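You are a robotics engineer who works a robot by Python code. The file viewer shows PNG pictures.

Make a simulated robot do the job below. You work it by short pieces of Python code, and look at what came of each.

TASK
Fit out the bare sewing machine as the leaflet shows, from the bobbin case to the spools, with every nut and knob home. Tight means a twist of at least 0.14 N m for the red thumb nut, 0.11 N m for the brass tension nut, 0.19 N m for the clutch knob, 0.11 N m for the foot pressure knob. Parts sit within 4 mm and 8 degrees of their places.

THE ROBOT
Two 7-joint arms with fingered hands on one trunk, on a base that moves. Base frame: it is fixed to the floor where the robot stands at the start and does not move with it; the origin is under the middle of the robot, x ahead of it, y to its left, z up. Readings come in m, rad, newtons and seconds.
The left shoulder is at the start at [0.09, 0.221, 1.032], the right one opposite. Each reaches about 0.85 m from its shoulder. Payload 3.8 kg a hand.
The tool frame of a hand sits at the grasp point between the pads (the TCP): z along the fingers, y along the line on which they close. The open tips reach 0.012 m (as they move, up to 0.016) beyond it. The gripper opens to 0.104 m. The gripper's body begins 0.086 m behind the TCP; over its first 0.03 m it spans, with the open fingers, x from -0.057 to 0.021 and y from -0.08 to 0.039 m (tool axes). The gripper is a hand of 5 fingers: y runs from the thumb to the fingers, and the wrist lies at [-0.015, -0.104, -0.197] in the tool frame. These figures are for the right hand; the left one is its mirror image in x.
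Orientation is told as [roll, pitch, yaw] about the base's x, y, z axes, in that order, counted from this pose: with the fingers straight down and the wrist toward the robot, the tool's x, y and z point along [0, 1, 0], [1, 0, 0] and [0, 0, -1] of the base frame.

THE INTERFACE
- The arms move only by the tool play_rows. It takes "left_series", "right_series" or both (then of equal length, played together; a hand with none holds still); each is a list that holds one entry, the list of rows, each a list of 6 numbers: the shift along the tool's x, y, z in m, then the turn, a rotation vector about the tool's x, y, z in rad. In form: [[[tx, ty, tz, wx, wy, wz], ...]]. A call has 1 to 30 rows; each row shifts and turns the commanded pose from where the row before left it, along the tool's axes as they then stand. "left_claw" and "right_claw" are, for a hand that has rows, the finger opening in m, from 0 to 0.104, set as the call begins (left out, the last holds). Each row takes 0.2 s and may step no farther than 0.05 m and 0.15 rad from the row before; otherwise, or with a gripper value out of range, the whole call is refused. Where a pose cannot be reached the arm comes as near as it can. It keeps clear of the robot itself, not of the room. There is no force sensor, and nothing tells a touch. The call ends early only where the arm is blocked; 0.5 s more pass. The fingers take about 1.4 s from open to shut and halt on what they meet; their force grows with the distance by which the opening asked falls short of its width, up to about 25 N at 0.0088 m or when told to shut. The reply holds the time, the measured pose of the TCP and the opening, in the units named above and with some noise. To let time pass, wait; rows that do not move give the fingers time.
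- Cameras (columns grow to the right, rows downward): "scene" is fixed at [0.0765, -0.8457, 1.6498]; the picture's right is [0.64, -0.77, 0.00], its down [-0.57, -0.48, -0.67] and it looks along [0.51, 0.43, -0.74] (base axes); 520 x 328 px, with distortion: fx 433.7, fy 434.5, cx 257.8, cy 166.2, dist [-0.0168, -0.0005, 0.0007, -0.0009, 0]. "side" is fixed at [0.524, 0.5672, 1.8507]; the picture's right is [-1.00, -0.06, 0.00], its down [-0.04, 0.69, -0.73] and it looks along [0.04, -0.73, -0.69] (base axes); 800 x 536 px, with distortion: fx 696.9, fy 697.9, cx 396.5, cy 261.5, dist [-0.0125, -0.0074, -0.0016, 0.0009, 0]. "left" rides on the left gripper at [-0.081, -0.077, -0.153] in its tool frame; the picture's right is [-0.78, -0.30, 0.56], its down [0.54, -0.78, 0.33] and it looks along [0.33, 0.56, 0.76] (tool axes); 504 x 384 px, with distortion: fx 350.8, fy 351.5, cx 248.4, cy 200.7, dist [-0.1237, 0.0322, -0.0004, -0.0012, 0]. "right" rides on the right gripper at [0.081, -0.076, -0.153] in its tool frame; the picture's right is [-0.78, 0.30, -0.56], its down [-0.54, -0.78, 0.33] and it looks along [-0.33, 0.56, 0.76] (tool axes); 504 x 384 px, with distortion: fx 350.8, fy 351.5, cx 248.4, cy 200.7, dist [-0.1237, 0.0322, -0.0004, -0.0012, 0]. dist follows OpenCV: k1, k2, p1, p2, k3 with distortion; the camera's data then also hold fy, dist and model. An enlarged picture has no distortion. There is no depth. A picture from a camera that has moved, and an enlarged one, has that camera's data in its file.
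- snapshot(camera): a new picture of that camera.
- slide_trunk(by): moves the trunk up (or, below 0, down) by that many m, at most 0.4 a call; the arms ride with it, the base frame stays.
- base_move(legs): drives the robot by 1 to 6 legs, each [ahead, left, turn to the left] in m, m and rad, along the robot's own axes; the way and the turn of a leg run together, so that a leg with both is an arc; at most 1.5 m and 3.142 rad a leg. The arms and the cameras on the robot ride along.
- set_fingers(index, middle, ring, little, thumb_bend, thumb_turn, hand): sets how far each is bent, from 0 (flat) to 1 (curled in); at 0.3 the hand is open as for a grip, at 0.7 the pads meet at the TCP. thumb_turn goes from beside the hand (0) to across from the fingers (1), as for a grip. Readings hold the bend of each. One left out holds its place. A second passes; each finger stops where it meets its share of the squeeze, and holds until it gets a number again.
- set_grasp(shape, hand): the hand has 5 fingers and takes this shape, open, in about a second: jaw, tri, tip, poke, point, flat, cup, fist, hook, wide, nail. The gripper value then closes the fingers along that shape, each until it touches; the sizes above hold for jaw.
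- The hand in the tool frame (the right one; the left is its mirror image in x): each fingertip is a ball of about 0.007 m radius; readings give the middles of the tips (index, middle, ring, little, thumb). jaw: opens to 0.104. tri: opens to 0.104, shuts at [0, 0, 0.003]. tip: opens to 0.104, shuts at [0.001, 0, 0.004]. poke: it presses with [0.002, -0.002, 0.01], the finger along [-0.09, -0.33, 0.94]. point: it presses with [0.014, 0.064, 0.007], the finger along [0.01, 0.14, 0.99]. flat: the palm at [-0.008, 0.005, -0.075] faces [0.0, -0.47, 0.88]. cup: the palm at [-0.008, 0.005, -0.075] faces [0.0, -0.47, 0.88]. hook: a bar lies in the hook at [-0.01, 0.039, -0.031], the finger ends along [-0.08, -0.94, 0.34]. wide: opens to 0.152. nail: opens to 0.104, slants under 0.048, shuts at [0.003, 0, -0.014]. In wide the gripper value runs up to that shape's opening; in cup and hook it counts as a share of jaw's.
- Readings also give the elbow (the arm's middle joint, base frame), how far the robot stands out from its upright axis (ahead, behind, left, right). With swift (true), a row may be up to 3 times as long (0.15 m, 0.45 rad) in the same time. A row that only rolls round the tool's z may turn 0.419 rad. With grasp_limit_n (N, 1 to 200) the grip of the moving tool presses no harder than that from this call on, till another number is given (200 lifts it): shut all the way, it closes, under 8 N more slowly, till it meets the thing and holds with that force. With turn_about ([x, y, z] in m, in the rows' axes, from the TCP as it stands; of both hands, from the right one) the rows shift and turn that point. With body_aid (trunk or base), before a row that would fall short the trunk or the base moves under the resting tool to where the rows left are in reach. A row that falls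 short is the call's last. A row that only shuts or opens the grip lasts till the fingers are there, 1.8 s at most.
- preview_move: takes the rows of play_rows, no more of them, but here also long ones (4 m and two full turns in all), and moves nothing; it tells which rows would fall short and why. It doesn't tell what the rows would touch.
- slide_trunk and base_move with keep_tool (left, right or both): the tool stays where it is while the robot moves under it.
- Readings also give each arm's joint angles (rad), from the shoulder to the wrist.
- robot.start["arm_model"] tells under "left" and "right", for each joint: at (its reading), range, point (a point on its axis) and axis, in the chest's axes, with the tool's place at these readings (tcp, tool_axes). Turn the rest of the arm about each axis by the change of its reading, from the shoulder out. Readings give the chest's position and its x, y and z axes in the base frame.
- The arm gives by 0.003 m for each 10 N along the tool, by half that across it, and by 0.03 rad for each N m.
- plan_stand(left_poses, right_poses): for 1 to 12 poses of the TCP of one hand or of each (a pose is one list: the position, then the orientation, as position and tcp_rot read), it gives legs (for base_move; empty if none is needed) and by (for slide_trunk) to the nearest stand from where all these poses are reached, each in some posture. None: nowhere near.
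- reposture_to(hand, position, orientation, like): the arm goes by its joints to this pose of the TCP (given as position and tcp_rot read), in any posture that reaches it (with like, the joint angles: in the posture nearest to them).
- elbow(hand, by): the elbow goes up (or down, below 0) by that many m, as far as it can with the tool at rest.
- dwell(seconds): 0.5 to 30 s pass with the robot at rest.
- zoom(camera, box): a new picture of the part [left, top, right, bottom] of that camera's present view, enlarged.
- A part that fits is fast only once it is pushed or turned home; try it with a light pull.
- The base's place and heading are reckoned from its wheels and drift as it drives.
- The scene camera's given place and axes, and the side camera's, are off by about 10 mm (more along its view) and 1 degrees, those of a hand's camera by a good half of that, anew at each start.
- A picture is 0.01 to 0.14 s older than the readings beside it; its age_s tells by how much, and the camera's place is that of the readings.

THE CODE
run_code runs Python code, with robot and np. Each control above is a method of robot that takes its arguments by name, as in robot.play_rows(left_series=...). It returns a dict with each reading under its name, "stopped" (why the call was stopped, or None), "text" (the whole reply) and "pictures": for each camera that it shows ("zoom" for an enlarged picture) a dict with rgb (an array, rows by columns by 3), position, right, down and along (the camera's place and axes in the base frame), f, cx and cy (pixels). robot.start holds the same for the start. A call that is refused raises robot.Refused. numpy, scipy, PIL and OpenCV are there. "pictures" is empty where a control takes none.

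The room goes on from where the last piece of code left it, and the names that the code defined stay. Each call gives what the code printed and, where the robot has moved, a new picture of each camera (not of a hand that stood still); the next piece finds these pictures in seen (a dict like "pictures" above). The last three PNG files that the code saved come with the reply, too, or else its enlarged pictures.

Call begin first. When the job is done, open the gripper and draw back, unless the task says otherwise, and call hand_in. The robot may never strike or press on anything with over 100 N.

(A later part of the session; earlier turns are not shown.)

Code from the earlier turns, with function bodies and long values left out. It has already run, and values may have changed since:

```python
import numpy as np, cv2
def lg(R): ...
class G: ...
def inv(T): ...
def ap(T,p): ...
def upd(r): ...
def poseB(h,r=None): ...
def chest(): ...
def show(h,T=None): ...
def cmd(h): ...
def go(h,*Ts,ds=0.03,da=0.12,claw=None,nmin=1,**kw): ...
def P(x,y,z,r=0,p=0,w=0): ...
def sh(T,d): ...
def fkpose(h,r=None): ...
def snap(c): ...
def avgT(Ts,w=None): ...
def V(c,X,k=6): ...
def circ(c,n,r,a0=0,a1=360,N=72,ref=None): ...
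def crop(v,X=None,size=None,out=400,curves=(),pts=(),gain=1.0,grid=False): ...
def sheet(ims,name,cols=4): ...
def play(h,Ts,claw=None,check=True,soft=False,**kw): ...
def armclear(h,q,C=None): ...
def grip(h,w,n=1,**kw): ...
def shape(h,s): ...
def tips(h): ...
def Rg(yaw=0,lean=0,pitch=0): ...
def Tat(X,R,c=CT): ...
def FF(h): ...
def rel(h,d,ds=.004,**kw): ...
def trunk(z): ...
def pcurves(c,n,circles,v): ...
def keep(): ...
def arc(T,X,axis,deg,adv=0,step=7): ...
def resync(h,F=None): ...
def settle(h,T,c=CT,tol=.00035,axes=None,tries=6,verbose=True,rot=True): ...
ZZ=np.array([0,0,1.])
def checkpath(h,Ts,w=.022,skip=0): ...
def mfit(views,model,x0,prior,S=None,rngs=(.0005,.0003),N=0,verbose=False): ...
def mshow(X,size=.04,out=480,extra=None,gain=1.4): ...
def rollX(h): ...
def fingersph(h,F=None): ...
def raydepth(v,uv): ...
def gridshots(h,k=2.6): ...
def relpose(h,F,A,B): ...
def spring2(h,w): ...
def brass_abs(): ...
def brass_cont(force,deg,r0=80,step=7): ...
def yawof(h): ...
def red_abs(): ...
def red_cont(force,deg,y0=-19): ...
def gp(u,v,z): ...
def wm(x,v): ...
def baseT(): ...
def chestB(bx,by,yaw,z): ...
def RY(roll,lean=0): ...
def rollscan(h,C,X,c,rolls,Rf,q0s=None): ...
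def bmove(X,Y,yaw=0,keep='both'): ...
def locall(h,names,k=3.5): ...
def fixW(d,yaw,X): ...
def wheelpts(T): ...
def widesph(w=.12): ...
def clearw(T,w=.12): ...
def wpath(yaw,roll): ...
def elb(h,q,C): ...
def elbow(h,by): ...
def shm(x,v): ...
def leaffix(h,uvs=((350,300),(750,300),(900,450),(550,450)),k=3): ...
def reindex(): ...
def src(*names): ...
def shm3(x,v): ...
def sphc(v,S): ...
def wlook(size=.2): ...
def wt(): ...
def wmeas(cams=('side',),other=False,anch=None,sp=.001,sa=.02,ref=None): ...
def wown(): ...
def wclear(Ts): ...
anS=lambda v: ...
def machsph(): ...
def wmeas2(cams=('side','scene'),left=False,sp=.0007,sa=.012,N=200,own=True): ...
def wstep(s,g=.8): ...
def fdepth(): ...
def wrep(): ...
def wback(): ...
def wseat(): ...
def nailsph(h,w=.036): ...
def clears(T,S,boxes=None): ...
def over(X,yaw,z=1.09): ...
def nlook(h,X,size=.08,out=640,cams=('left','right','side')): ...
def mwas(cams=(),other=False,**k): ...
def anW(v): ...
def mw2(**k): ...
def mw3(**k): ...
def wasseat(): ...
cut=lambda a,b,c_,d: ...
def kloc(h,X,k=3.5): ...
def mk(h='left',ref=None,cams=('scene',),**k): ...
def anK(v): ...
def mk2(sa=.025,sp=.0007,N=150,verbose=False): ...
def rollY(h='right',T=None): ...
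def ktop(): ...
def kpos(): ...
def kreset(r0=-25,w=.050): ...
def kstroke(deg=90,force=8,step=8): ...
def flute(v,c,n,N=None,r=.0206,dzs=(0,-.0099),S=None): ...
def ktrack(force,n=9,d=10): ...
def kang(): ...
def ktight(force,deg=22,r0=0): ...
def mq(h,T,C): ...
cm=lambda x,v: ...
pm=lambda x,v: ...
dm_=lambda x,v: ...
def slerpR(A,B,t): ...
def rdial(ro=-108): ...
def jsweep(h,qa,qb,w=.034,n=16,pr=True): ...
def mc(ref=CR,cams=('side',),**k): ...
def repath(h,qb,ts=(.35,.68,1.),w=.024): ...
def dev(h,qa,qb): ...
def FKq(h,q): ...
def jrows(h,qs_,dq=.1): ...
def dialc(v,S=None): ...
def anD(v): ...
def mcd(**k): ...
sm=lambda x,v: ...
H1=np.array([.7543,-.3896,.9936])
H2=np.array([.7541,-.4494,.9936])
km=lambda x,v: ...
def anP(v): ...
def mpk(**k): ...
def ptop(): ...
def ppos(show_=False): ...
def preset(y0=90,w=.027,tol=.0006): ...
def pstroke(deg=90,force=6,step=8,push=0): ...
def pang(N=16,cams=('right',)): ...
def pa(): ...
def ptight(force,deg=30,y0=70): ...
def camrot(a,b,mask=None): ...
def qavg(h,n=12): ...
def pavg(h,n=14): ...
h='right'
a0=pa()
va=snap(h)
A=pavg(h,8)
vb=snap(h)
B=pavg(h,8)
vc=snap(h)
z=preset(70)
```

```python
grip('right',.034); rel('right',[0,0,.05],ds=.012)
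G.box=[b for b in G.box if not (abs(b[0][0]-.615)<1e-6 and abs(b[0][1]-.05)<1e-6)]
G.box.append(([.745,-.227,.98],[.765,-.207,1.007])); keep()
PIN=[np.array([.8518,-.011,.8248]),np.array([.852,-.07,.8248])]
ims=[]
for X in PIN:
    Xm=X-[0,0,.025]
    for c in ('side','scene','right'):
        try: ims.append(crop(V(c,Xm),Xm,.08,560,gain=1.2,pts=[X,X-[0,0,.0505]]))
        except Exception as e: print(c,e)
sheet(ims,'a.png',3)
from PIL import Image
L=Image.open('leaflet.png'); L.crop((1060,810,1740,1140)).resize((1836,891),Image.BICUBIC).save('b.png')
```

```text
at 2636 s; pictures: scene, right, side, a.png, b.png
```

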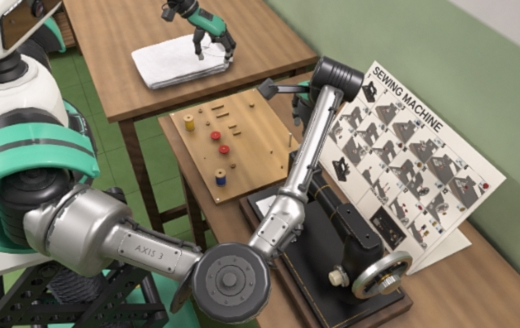

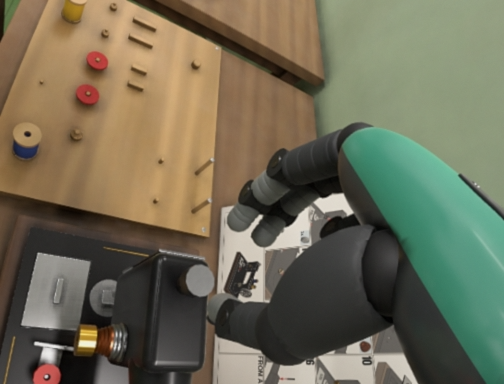

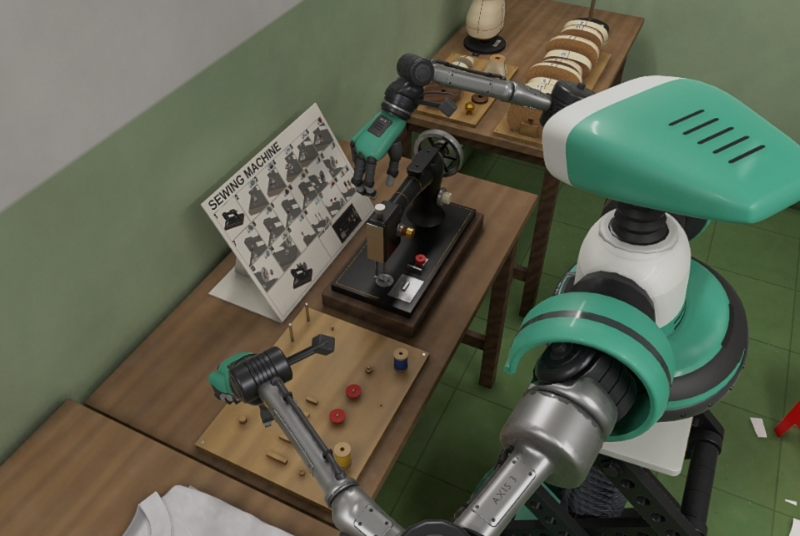

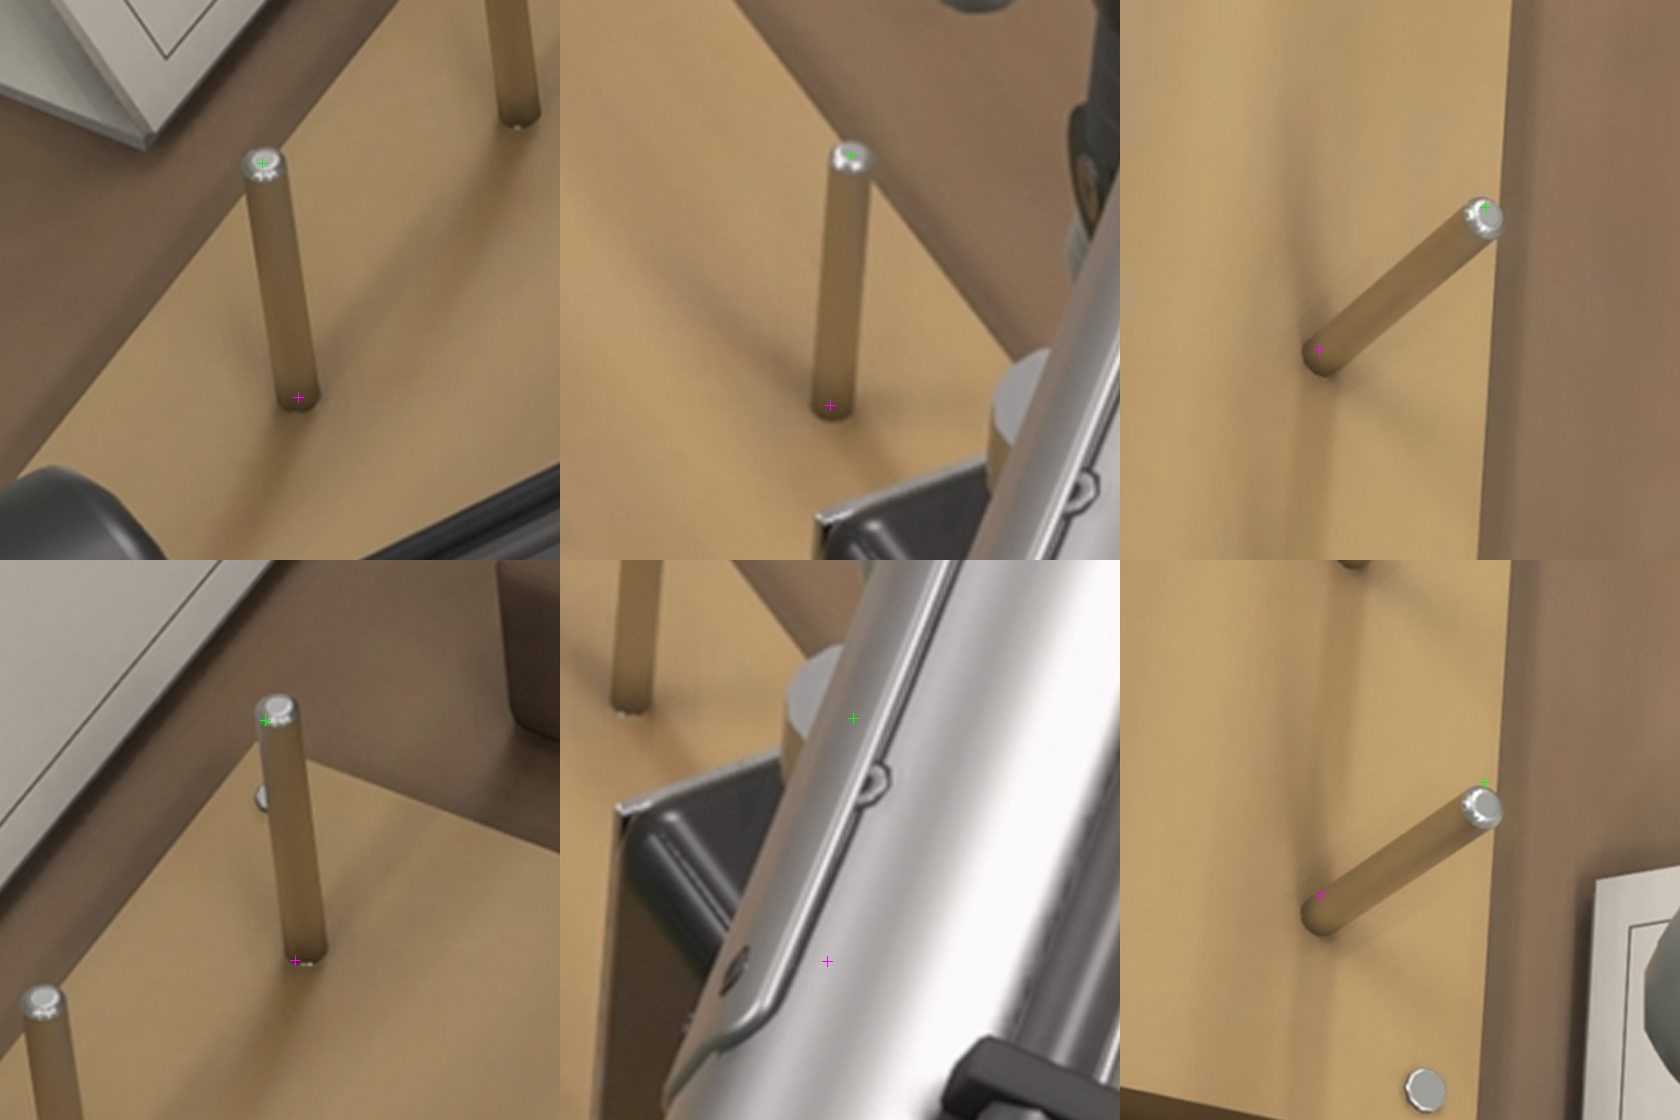

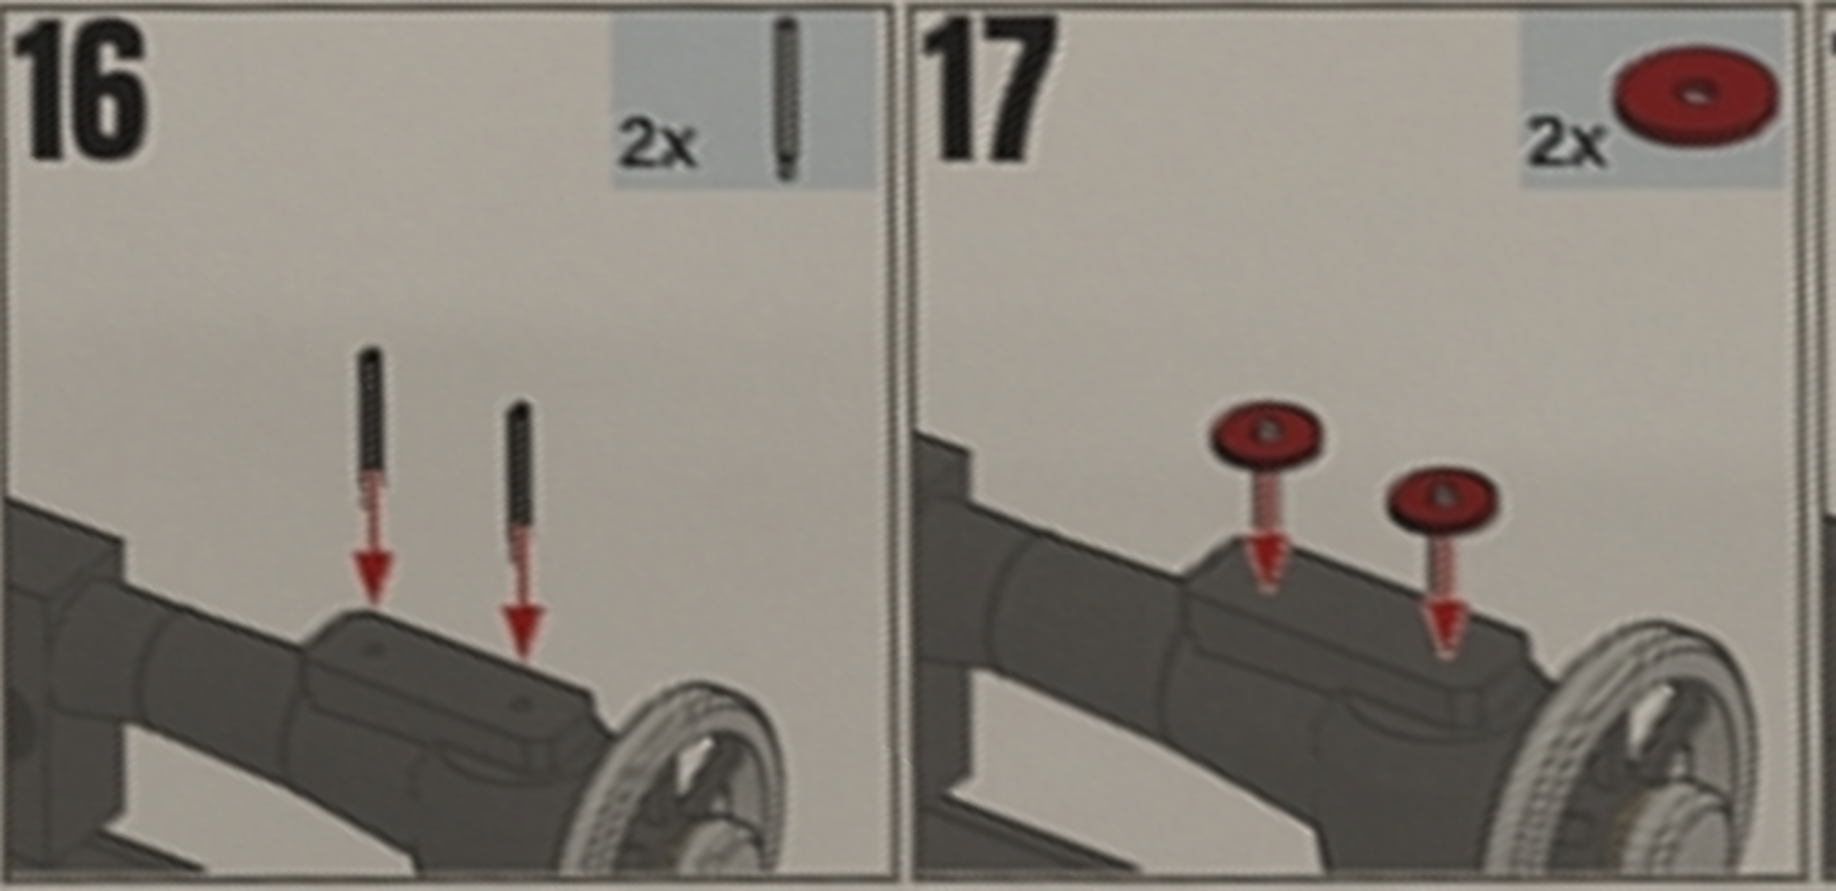

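```python
shape('right','tip'); grip('right',.024); print(tips('right'))
pm=lambda x,v:pcurves(x[:3],ZZ,[(0,.0018),(-.003,x[3],'side',-.044)],v)
for i in (0,1):
    Xm=PIN[i]-[0,0,.025]; vs=[V('side',Xm),V('right',Xm)]+([V('scene',Xm)] if i==0 else [])
    x0=np.r_[PIN[i]+([0,0,0] if i==0 else [-.001,-.003,0]),.0032]
    x=mfit(vs,pm,x0,[.001]*3+[.0002],N=300,verbose=True); PIN[i]=x[:3]
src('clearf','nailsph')
for i in (0,1):
  for yw in (0,20,40,60):
    T=Tat(PIN[i]-[0,0,.03],Rg(yw)); print(i,yw,end=' '); checkpath('right',[Tat([.76,-.1,1.06],Rg(50)),sh(T,[0,0,.1]),sh(T,[0,0,.04])],.024)
for X in (H1,H2):
  for yw in (-20,0,20,40,60):
    T=Tat(X+[0,0,.02],Rg(yw)); print(yw,end=' '); checkpath('right',[sh(T,[0,0,.07]),T],.006)
```

```text
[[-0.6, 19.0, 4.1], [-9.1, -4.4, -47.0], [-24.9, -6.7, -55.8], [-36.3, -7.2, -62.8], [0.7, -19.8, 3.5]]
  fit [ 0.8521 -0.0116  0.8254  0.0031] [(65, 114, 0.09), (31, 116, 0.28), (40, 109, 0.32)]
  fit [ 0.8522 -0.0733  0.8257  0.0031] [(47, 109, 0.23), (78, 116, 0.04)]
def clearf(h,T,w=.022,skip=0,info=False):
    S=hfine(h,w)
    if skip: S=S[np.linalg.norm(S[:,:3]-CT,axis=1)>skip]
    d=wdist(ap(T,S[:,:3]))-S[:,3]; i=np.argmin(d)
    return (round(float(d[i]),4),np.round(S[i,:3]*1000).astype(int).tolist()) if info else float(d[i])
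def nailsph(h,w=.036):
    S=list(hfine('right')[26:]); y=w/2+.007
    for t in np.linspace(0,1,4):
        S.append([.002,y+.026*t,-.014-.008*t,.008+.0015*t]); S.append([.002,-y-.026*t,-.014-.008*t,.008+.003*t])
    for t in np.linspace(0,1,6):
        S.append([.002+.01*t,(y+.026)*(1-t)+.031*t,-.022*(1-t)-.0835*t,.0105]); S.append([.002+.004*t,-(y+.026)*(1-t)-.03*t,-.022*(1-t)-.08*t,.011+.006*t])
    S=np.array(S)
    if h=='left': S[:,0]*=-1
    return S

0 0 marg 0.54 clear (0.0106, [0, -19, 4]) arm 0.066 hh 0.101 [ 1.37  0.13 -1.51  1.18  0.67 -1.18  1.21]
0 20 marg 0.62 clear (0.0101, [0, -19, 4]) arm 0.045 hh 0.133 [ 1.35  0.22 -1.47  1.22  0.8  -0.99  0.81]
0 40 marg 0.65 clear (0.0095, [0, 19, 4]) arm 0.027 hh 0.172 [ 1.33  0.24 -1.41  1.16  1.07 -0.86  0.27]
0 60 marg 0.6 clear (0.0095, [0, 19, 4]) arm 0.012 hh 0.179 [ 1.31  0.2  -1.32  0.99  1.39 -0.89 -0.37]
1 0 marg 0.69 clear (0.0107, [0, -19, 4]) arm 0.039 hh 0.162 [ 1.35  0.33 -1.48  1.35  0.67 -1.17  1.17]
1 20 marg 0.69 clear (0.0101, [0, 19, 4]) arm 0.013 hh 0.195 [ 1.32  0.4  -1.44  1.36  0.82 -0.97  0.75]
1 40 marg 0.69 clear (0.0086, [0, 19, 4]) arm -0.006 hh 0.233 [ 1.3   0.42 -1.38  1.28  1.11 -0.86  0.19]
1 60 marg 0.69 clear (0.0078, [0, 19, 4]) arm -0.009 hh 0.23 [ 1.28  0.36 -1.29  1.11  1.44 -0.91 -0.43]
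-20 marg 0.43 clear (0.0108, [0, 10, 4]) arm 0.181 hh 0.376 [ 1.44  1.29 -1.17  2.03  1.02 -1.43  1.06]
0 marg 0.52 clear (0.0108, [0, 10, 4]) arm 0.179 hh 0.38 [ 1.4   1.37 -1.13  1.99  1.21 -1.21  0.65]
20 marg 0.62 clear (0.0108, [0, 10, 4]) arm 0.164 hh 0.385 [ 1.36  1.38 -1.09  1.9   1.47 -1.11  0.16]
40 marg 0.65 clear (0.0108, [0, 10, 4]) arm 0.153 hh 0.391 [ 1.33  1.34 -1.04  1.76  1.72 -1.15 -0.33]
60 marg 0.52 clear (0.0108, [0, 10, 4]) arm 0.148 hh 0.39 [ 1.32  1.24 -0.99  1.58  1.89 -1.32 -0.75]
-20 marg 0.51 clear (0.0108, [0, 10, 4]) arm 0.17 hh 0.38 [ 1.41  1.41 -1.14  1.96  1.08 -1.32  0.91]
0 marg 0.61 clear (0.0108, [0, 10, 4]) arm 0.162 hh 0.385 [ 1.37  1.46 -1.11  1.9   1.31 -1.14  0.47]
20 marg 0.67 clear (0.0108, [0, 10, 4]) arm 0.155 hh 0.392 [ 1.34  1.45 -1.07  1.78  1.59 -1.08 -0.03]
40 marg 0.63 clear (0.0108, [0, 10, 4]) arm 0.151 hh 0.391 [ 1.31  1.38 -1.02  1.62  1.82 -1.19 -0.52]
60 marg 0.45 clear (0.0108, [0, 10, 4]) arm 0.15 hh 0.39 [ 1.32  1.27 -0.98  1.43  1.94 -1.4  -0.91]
at 2639 s; pictures: scene, right, side, 6278_zoom.png, 6279_zoom.png, 6280_zoom.png
```

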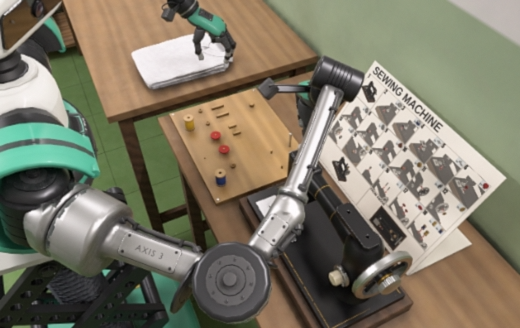

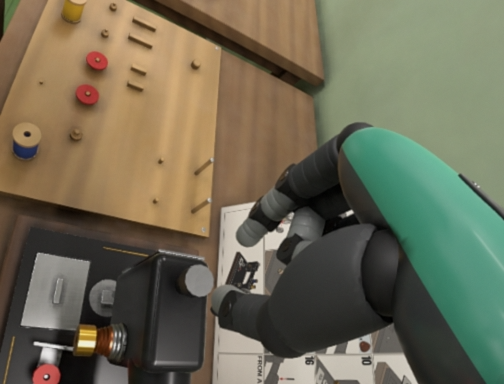

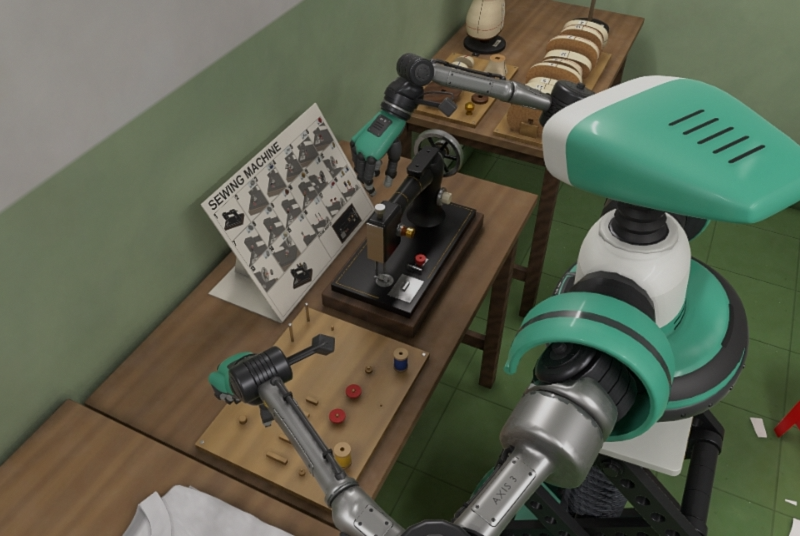

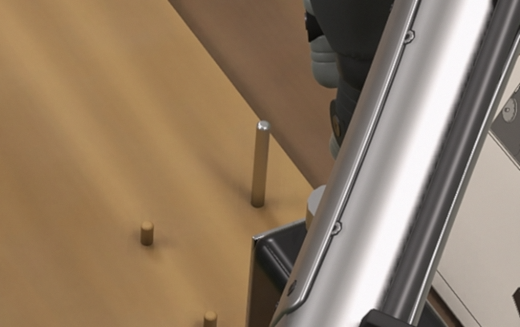

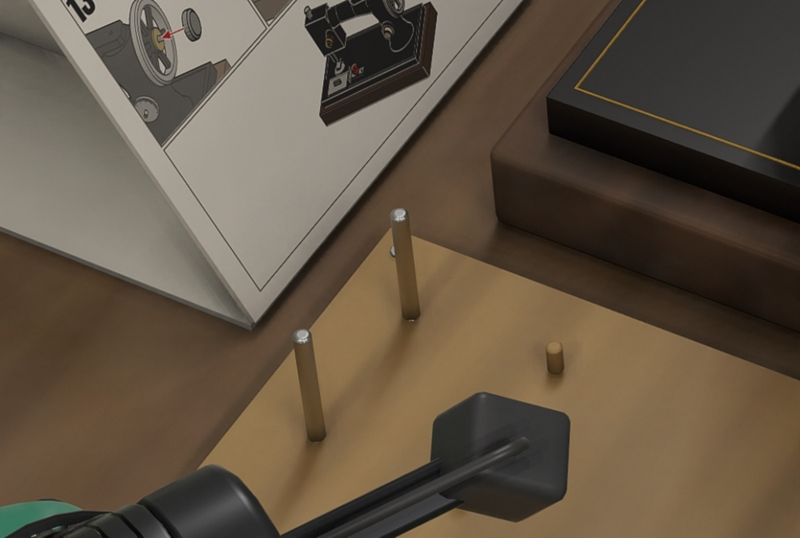

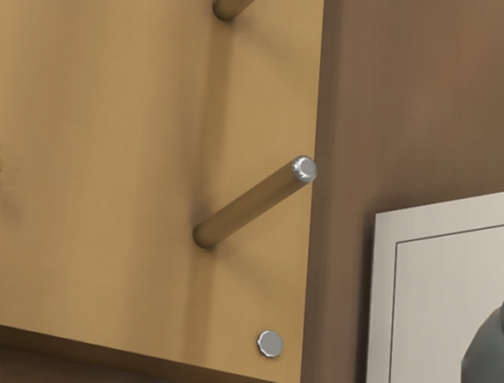

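```python
G.box=[b for b in G.box if not (abs(b[0][0]-.849)<1e-6)]
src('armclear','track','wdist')
print(chest()[:3,3])
for i in (0,1):
  for yw in (-40,-25,-10,0,10):
    T=Tat(PIN[i]-[0,0,.025],Rg(yw)); print(i,yw,end=' '); checkpath('right',[Tat([.78,-.1,1.08],Rg(20)),sh(T,[-.02,0,.2]),sh(T,[0,0,.1]),T],.024)
```

```text
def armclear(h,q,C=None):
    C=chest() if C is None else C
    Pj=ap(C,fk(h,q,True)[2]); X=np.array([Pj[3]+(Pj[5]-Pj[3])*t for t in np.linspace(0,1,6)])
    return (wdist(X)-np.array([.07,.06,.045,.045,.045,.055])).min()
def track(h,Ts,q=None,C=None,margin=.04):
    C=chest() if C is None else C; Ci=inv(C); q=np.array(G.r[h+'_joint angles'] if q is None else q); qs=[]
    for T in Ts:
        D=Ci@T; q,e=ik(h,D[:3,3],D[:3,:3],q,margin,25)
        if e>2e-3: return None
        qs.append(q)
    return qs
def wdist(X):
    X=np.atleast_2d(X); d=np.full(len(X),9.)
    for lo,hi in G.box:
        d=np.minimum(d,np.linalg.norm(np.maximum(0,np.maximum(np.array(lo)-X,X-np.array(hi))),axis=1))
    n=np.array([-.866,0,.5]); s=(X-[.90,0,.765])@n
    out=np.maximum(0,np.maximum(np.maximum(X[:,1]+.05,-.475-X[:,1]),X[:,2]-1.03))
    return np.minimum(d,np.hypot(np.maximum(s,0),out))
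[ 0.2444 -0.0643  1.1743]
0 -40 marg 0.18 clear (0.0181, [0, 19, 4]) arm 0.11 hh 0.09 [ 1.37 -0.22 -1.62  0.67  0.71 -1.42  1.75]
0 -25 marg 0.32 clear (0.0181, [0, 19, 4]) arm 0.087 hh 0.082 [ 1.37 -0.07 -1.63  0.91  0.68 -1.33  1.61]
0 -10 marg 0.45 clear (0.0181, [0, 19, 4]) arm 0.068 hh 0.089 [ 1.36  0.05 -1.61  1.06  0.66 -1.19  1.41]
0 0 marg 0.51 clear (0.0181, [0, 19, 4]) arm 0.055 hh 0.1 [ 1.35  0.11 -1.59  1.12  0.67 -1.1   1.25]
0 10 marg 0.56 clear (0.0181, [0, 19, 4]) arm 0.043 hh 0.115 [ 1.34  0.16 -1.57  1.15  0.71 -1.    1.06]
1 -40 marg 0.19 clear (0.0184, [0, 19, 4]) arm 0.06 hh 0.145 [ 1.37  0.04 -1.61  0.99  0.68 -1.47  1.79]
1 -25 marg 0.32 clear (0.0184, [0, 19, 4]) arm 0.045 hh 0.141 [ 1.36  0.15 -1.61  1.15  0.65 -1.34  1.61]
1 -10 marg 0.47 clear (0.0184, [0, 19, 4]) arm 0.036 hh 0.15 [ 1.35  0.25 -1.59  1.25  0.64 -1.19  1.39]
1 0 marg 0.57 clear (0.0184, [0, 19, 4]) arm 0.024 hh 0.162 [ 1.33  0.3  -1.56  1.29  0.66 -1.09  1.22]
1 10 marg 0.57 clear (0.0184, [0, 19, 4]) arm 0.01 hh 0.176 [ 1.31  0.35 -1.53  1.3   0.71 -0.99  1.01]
at 2639 s; pictures: none, as the robot has not moved
```

```python
trunk(1.25); resync('right'); resync('left'); print(show('right')); print(show('left'))
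for i in (0,1):
  for yw in (-25,-10,0):
    T=Tat(PIN[i]-[0,0,.025],Rg(yw)); print(i,yw,end=' '); checkpath('right',[Tat([.78,-.1,1.10],Rg(20)),sh(T,[-.02,0,.2]),sh(T,[0,0,.1]),T],.024)
```

```text
chest [ 0.2258 -0.0645  1.252  -0.      0.0483 -0.0011] {}
right p=[ 0.7539 -0.2173  1.1313] rpy=[-0.2  0.2 69.9] w=0.023 q=[ 1.15  0.71 -0.67  1.6   1.52 -1.57 -0.51]
left p=[0.7391 0.2411 1.0255] rpy=[  0.1   0.1 -30.1] w=0.0537 q=[ 0.67  1.22 -0.55  1.86  1.36 -1.11 -0.07]
0 -25 no track
0 -10 marg 0.24 clear (0.0181, [0, 19, 4]) arm 0.102 hh 0.088 [ 1.03 -0.16 -1.27  0.62  0.3  -1.    1.21]
0 0 marg 0.31 clear (0.0181, [0, 19, 4]) arm 0.086 hh 0.099 [ 1.01 -0.09 -1.25  0.72  0.35 -0.93  1.03]
1 -25 marg 0.32 clear (0.0184, [0, 19, 4]) arm 0.075 hh 0.14 [ 1.01 -0.04 -1.24  0.76  0.25 -1.18  1.41]
1 -10 marg 0.46 clear (0.0184, [0, 19, 4]) arm 0.052 hh 0.149 [ 0.97  0.07 -1.23  0.91  0.3  -1.06  1.18]
1 0 marg 0.47 clear (0.0184, [0, 19, 4]) arm 0.037 hh 0.16 [ 0.96  0.12 -1.21  0.96  0.36 -0.97  0.99]
at 2640 s; pictures: scene, right, left, side
```

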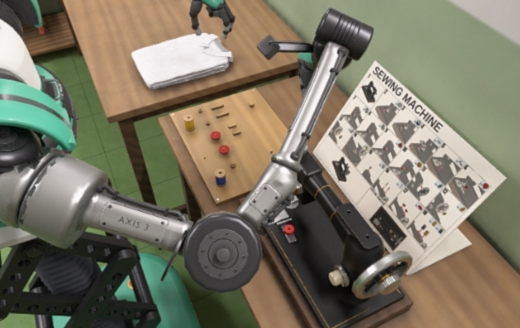

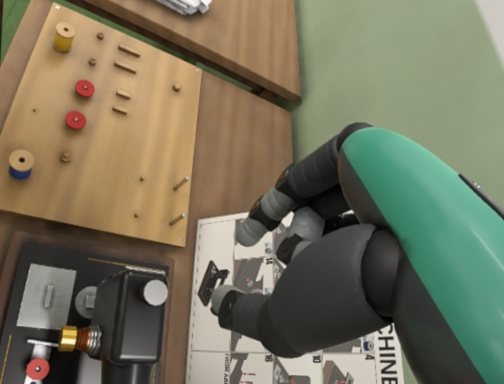

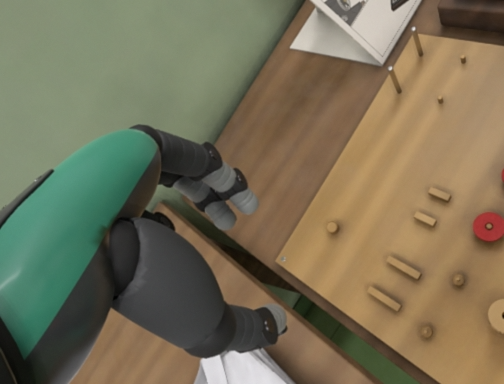

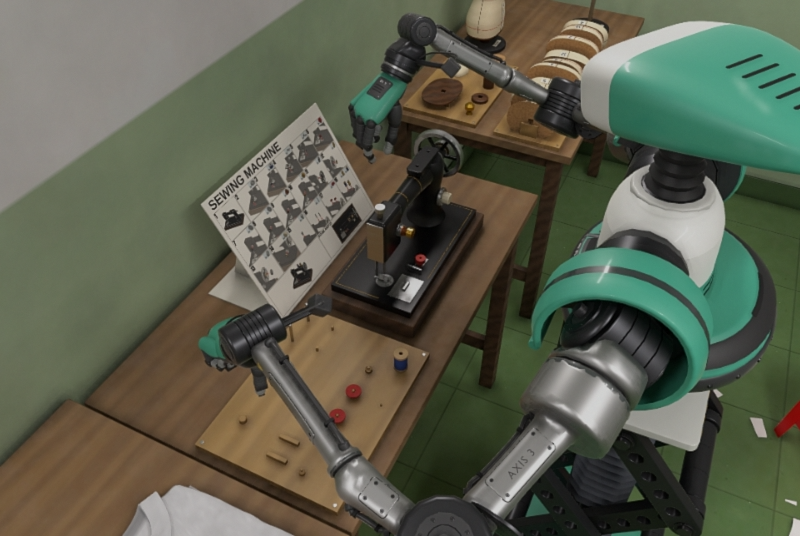

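```python
Tl=P(.70,.40,1.0,0,0,-30); checkpath('left',[Tl],.054); go('left',Tl)
T1=Tat(PIN[0]-[0,0,.025],Rg(0))
rt=[Tat([.78,-.1,1.10],Rg(20)),sh(T1,[-.02,0,.2]),sh(T1,[0,0,.1]),sh(T1,[0,0,.045])]
go('right',*rt); print(show('right'),chest()[:3,3],armclear('right',np.array(G.r['right_joint angles'])))
Xm=PIN[0]-[0,0,.02]
vs=[V('right',Xm,3),V('side',Xm),V('scene',Xm)]
S=fingersph('right')
x=mfit(vs[:1],pm,np.r_[PIN[0],.0032],[.001,.001,.0003,.0002],S,N=300,verbose=True); xr=x.copy()
sheet(mshow(Xm,.08,600)+[crop(v,Xm,.08,600,pts=[PIN[0]]) for v in vs[1:]],'a.png')
```

```text
marg 0.68 clear (0.1885, [0, 34, 4]) arm 0.342 hh 0.389 [ 0.37  1.6  -0.49  1.62  1.97 -0.85 -0.66]
right p=[ 0.8525 -0.0099  0.8478] rpy=[-0.1  0.3 -0.1] w=0.023 q=[ 1.03 -0.03 -1.19  0.88  0.35 -1.07  1.  ] [ 0.2262 -0.0641  1.2519] 0.09524327013751917
  fit [ 0.853  -0.0119  0.8253  0.0032] [(92, 114, 0.06)]
at 2647 s; pictures: scene, right, left, side, a.png
```

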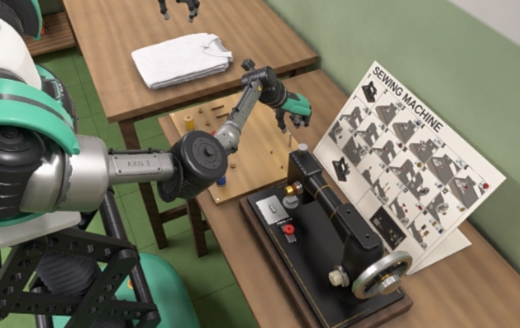

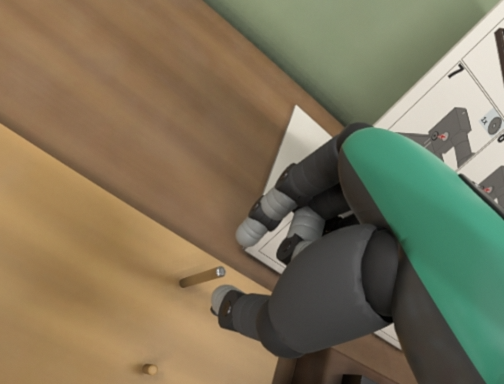

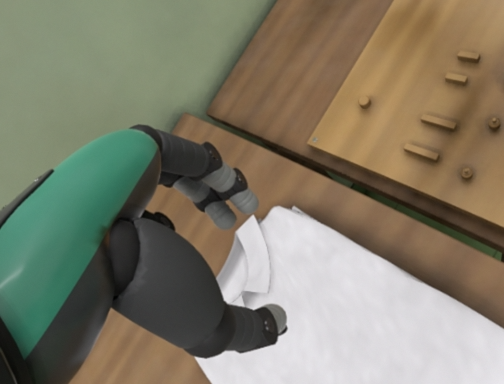

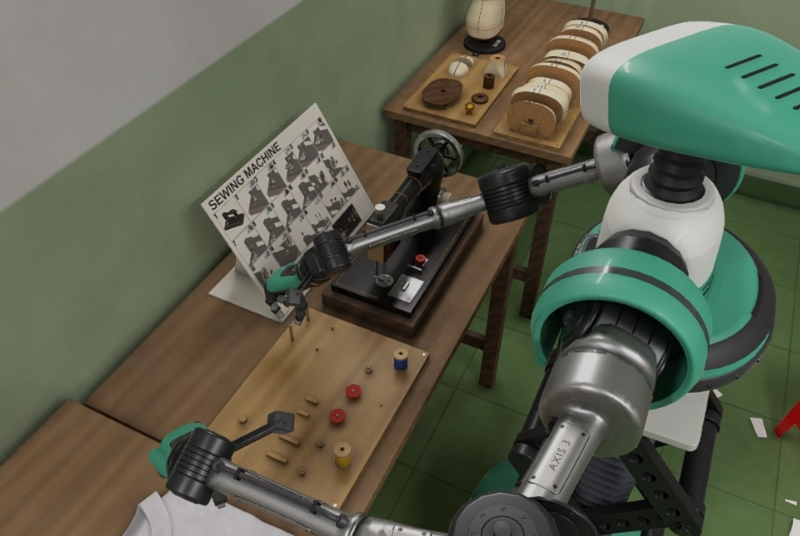

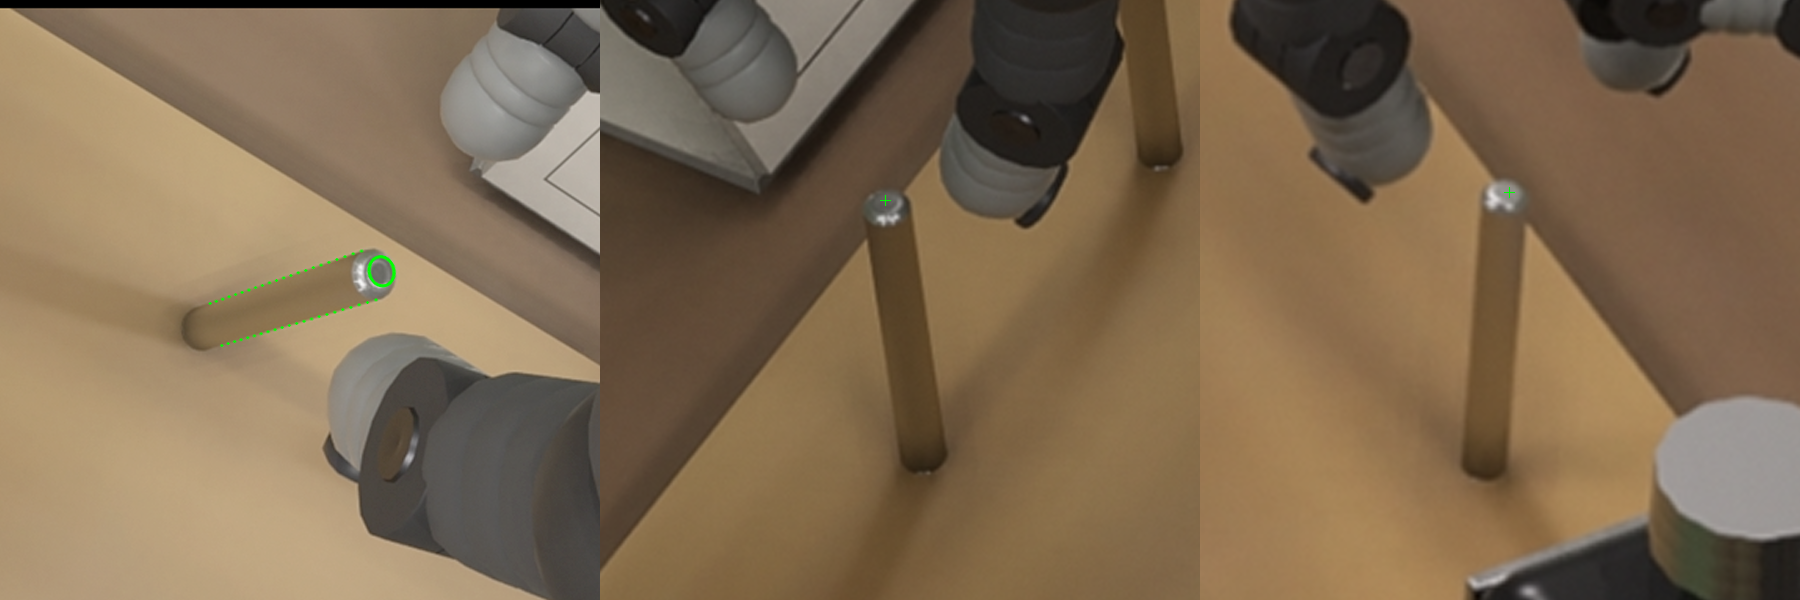

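```python
for w in (.012,.006,.003,.0,.016):
    grip('right',w,grasp_limit_n=5); t=tips('right'); print(w,G.r['right_grip_width'],t[0],t[4],t[1])
PINM=[(0,.0016),(-.002,.0032,'side',-.046),(-.0502,.0032,'near')]
S=fingersph('right')
vs=[V('right',Xm,3),V('side',Xm),V('scene',Xm)]
ims=[]
for vv in (vs[:1],vs[1:]):
    x=mfit(vv,lambda x,v:pcurves(x[:3],ZZ,PINM,v),np.r_[.8525,-.0115,.8245],[.001,.001,.0002 if len(vv)==1 else .0006],S,N=300,verbose=True); ims+=mshow(Xm,.07,600)
sheet(ims,'a.png')
```

```text
0.012 0.0125 [1.6, 9.5, 2.7] [-0.2, -10.2, 1.8] [-8.9, -4.5, -49.5]
0.006 0.0045 [0.9, 7.6, 3.7] [0.0, -7.7, 2.2] [-8.4, -4.8, -47.6]
0.003 0.0021 [0.9, 8.9, 4.0] [-0.2, -9.1, 2.8] [-9.1, -3.6, -46.5]
0.0 0.0 [1.8, 1.9, 3.6] [-0.2, -7.8, 4.5] [-9.3, -4.1, -49.3]
0.016 0.0143 [-0.1, 15.3, 3.2] [-0.7, -16.2, 2.3] [-8.6, -4.6, -46.5]
  fit [ 0.8526 -0.0114  0.8246] [(127, 149, 0.05)]
  fit [ 0.8519 -0.0113  0.8245] [(88, 145, 0.12), (66, 151, 0.21)]
at 2651 s; pictures: scene, right, side, a.png
```

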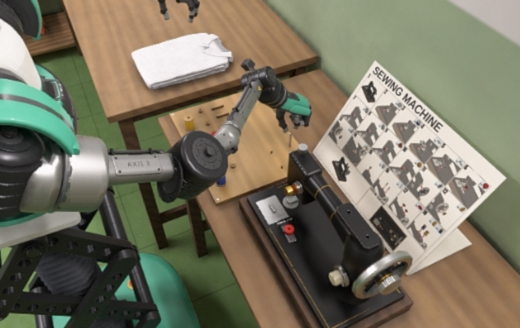

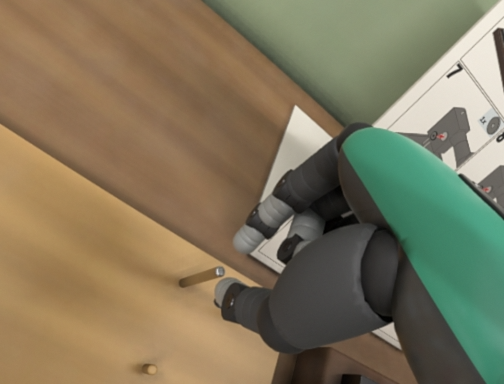

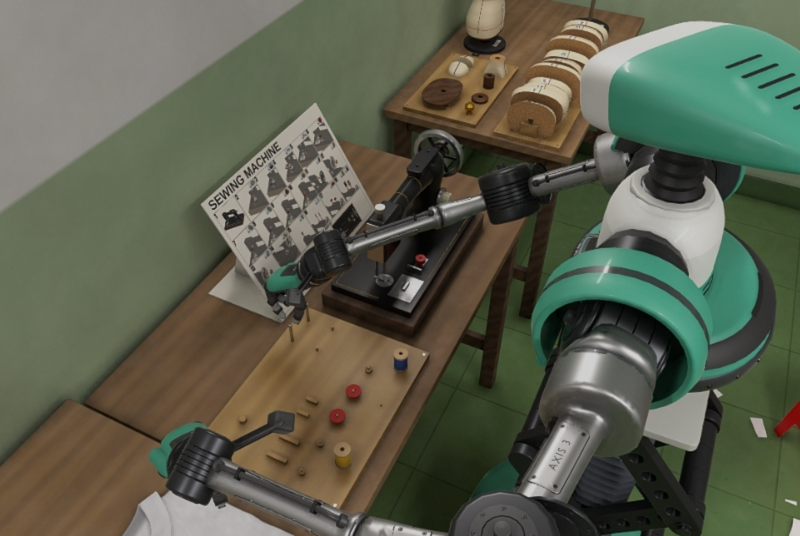

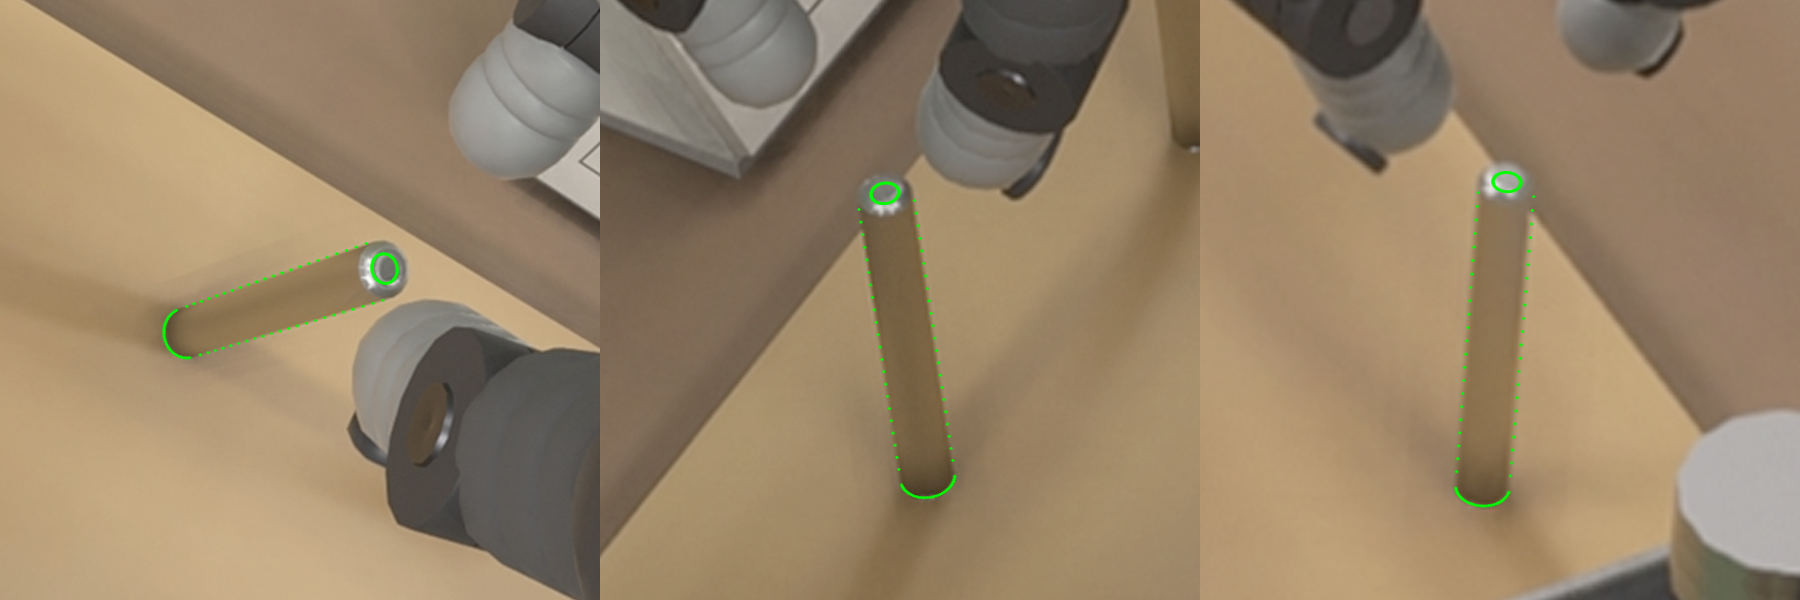

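```python
PIN[0]=np.array([.8524,-.0114,.8245]); CPN=np.array([.0004,-.0003,.0032])
T1=Tat(PIN[0]-[0,0,.026],Rg(0),CPN)
grip('right',.02)
go('right',sh(T1,[0,0,.036]),ds=.004); settle('right',sh(T1,[0,0,.036]),c=CPN,tol=.0007)
go('right',T1,ds=.006); settle('right',T1,c=CPN,tol=.0004)
def pinloc(P0):
    Xm=P0-[0,0,.025]; v=V('right',Xm,3); S=fingersph('right',v['F'])
    x=mfit([v],lambda x,v:pcurves(x[:3],ZZ,PINM,v),P0,[.001,.001,.0002],S,N=300,verbose=True)
    t=ap(inv(v['F']),x-[0,0,.026]); print('in hand',np.round(t*1000,2)); return x,t,v
x,t,v=pinloc(PIN[0]); Xm=PIN[0]-[0,0,.025]
sheet(mshow(Xm,.07,600)+[crop(V(c,Xm),Xm,.07,600,pts=[PIN[0]],gain=1.3) for c in ('side','scene')],'a.png'); print(tips('right'))
```

```text
settled 3 [-0.52 -0.08 -0.14] [-0.18  0.27 -0.11]
settled 6 [ 0.71 -0.47 -0.08] [ 0.26  0.02 -0.13]
  fit [ 0.8552 -0.0141  0.817 ] [(100, 131, 0.07)]
in hand [-1.84  1.82 10.57]
[[0.2, 15.3, 3.5], [-8.6, -4.6, -46.5], [-25.2, -7.2, -54.3], [-36.7, -8.1, -62.2], [0.0, -17.6, 3.2]]
at 2660 s; pictures: scene, right, side, a.png
```

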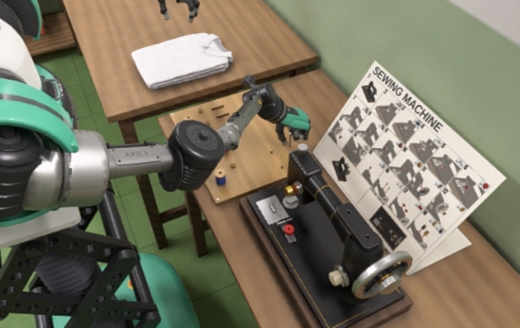

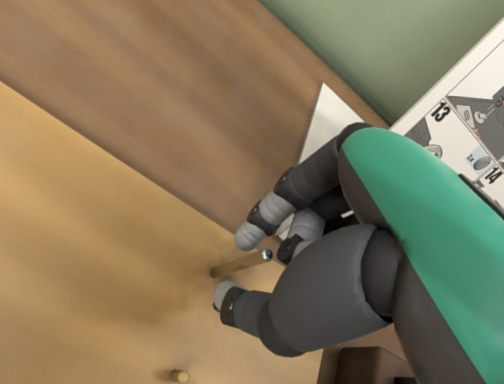

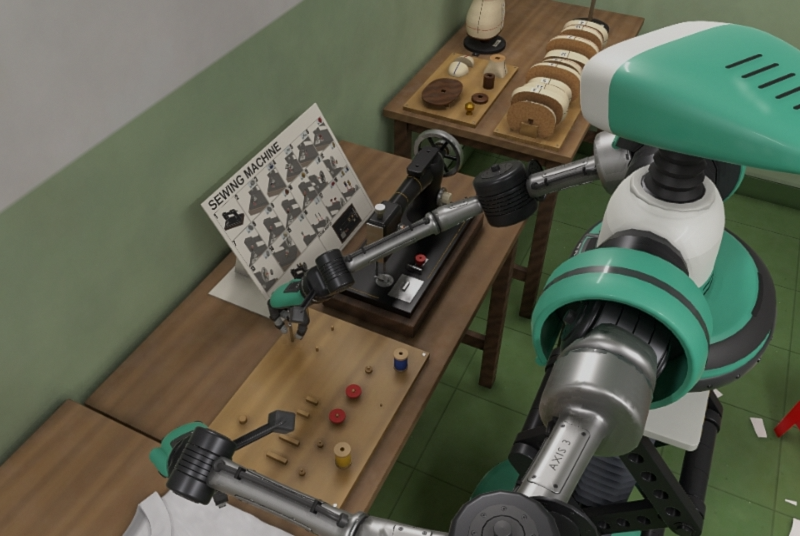

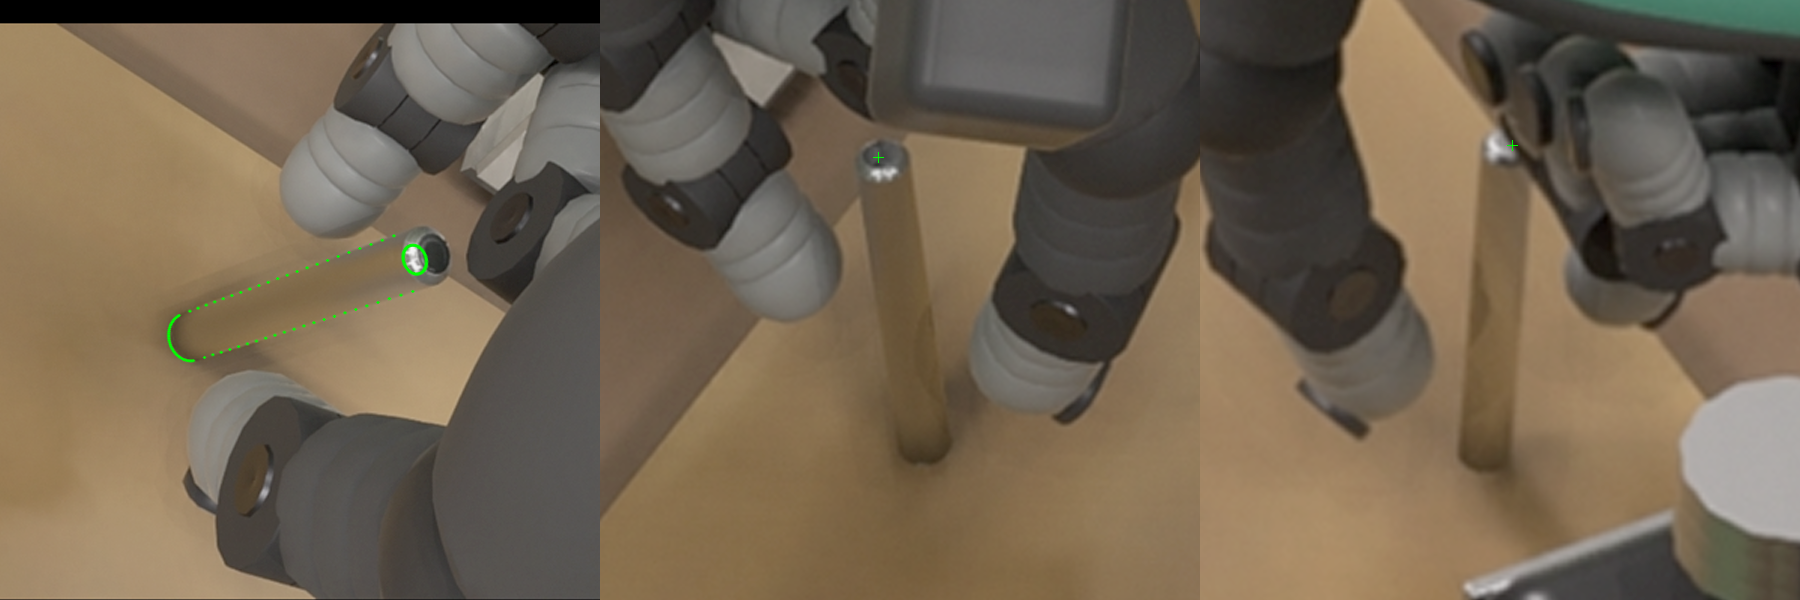

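```python
PINM=[(-.0012,.0030,'far'),(-.002,.0032,'side',-.046),(-.0502,.0032,'near')]
def pinloc(P0):
    Xm=P0-[0,0,.025]; v=V('right',Xm,3); S=fingersph('right',v['F'])
    x=mfit([v],lambda x,v:pcurves(np.r_[x[:2],P0[2]],ZZ,PINM,v),P0[:2],[.001,.001],S,N=300,verbose=True); x=np.r_[x,P0[2]]
    t=ap(inv(v['F']),x-[0,0,.026]); print('in hand',np.round(t*1000,2)); return x,t,v
x,t,v=pinloc(PIN[0]); ims=mshow(Xm,.07,600)
def ballarc(c,v,r=.007,a=100):
    d=c-v['position']; d/=np.linalg.norm(d); dn=np.array(FF('right')[:3,2]) if False else -ZZ
    return circ(c,d,r,-a,a,40,dn)
F=FF('right'); ft=ap(F,np.array(G.r['right_fingertips'])[[0,4]])
for c in ('side','scene'):
    v=V(c,Xm); ims.append(crop(v,Xm,.07,600,curves=[ballarc(ft[0],v),ballarc(ft[1],v),np.vstack(pcurves(x,ZZ,PINM,v))],gain=1.3))
sheet(ims,'a.png')
```

```text
fit [ 0.8524 -0.0111] [(67, 99, 0.06)]
in hand [ 1.19 -1.    3.13]
at 2660 s; pictures: a.png
```

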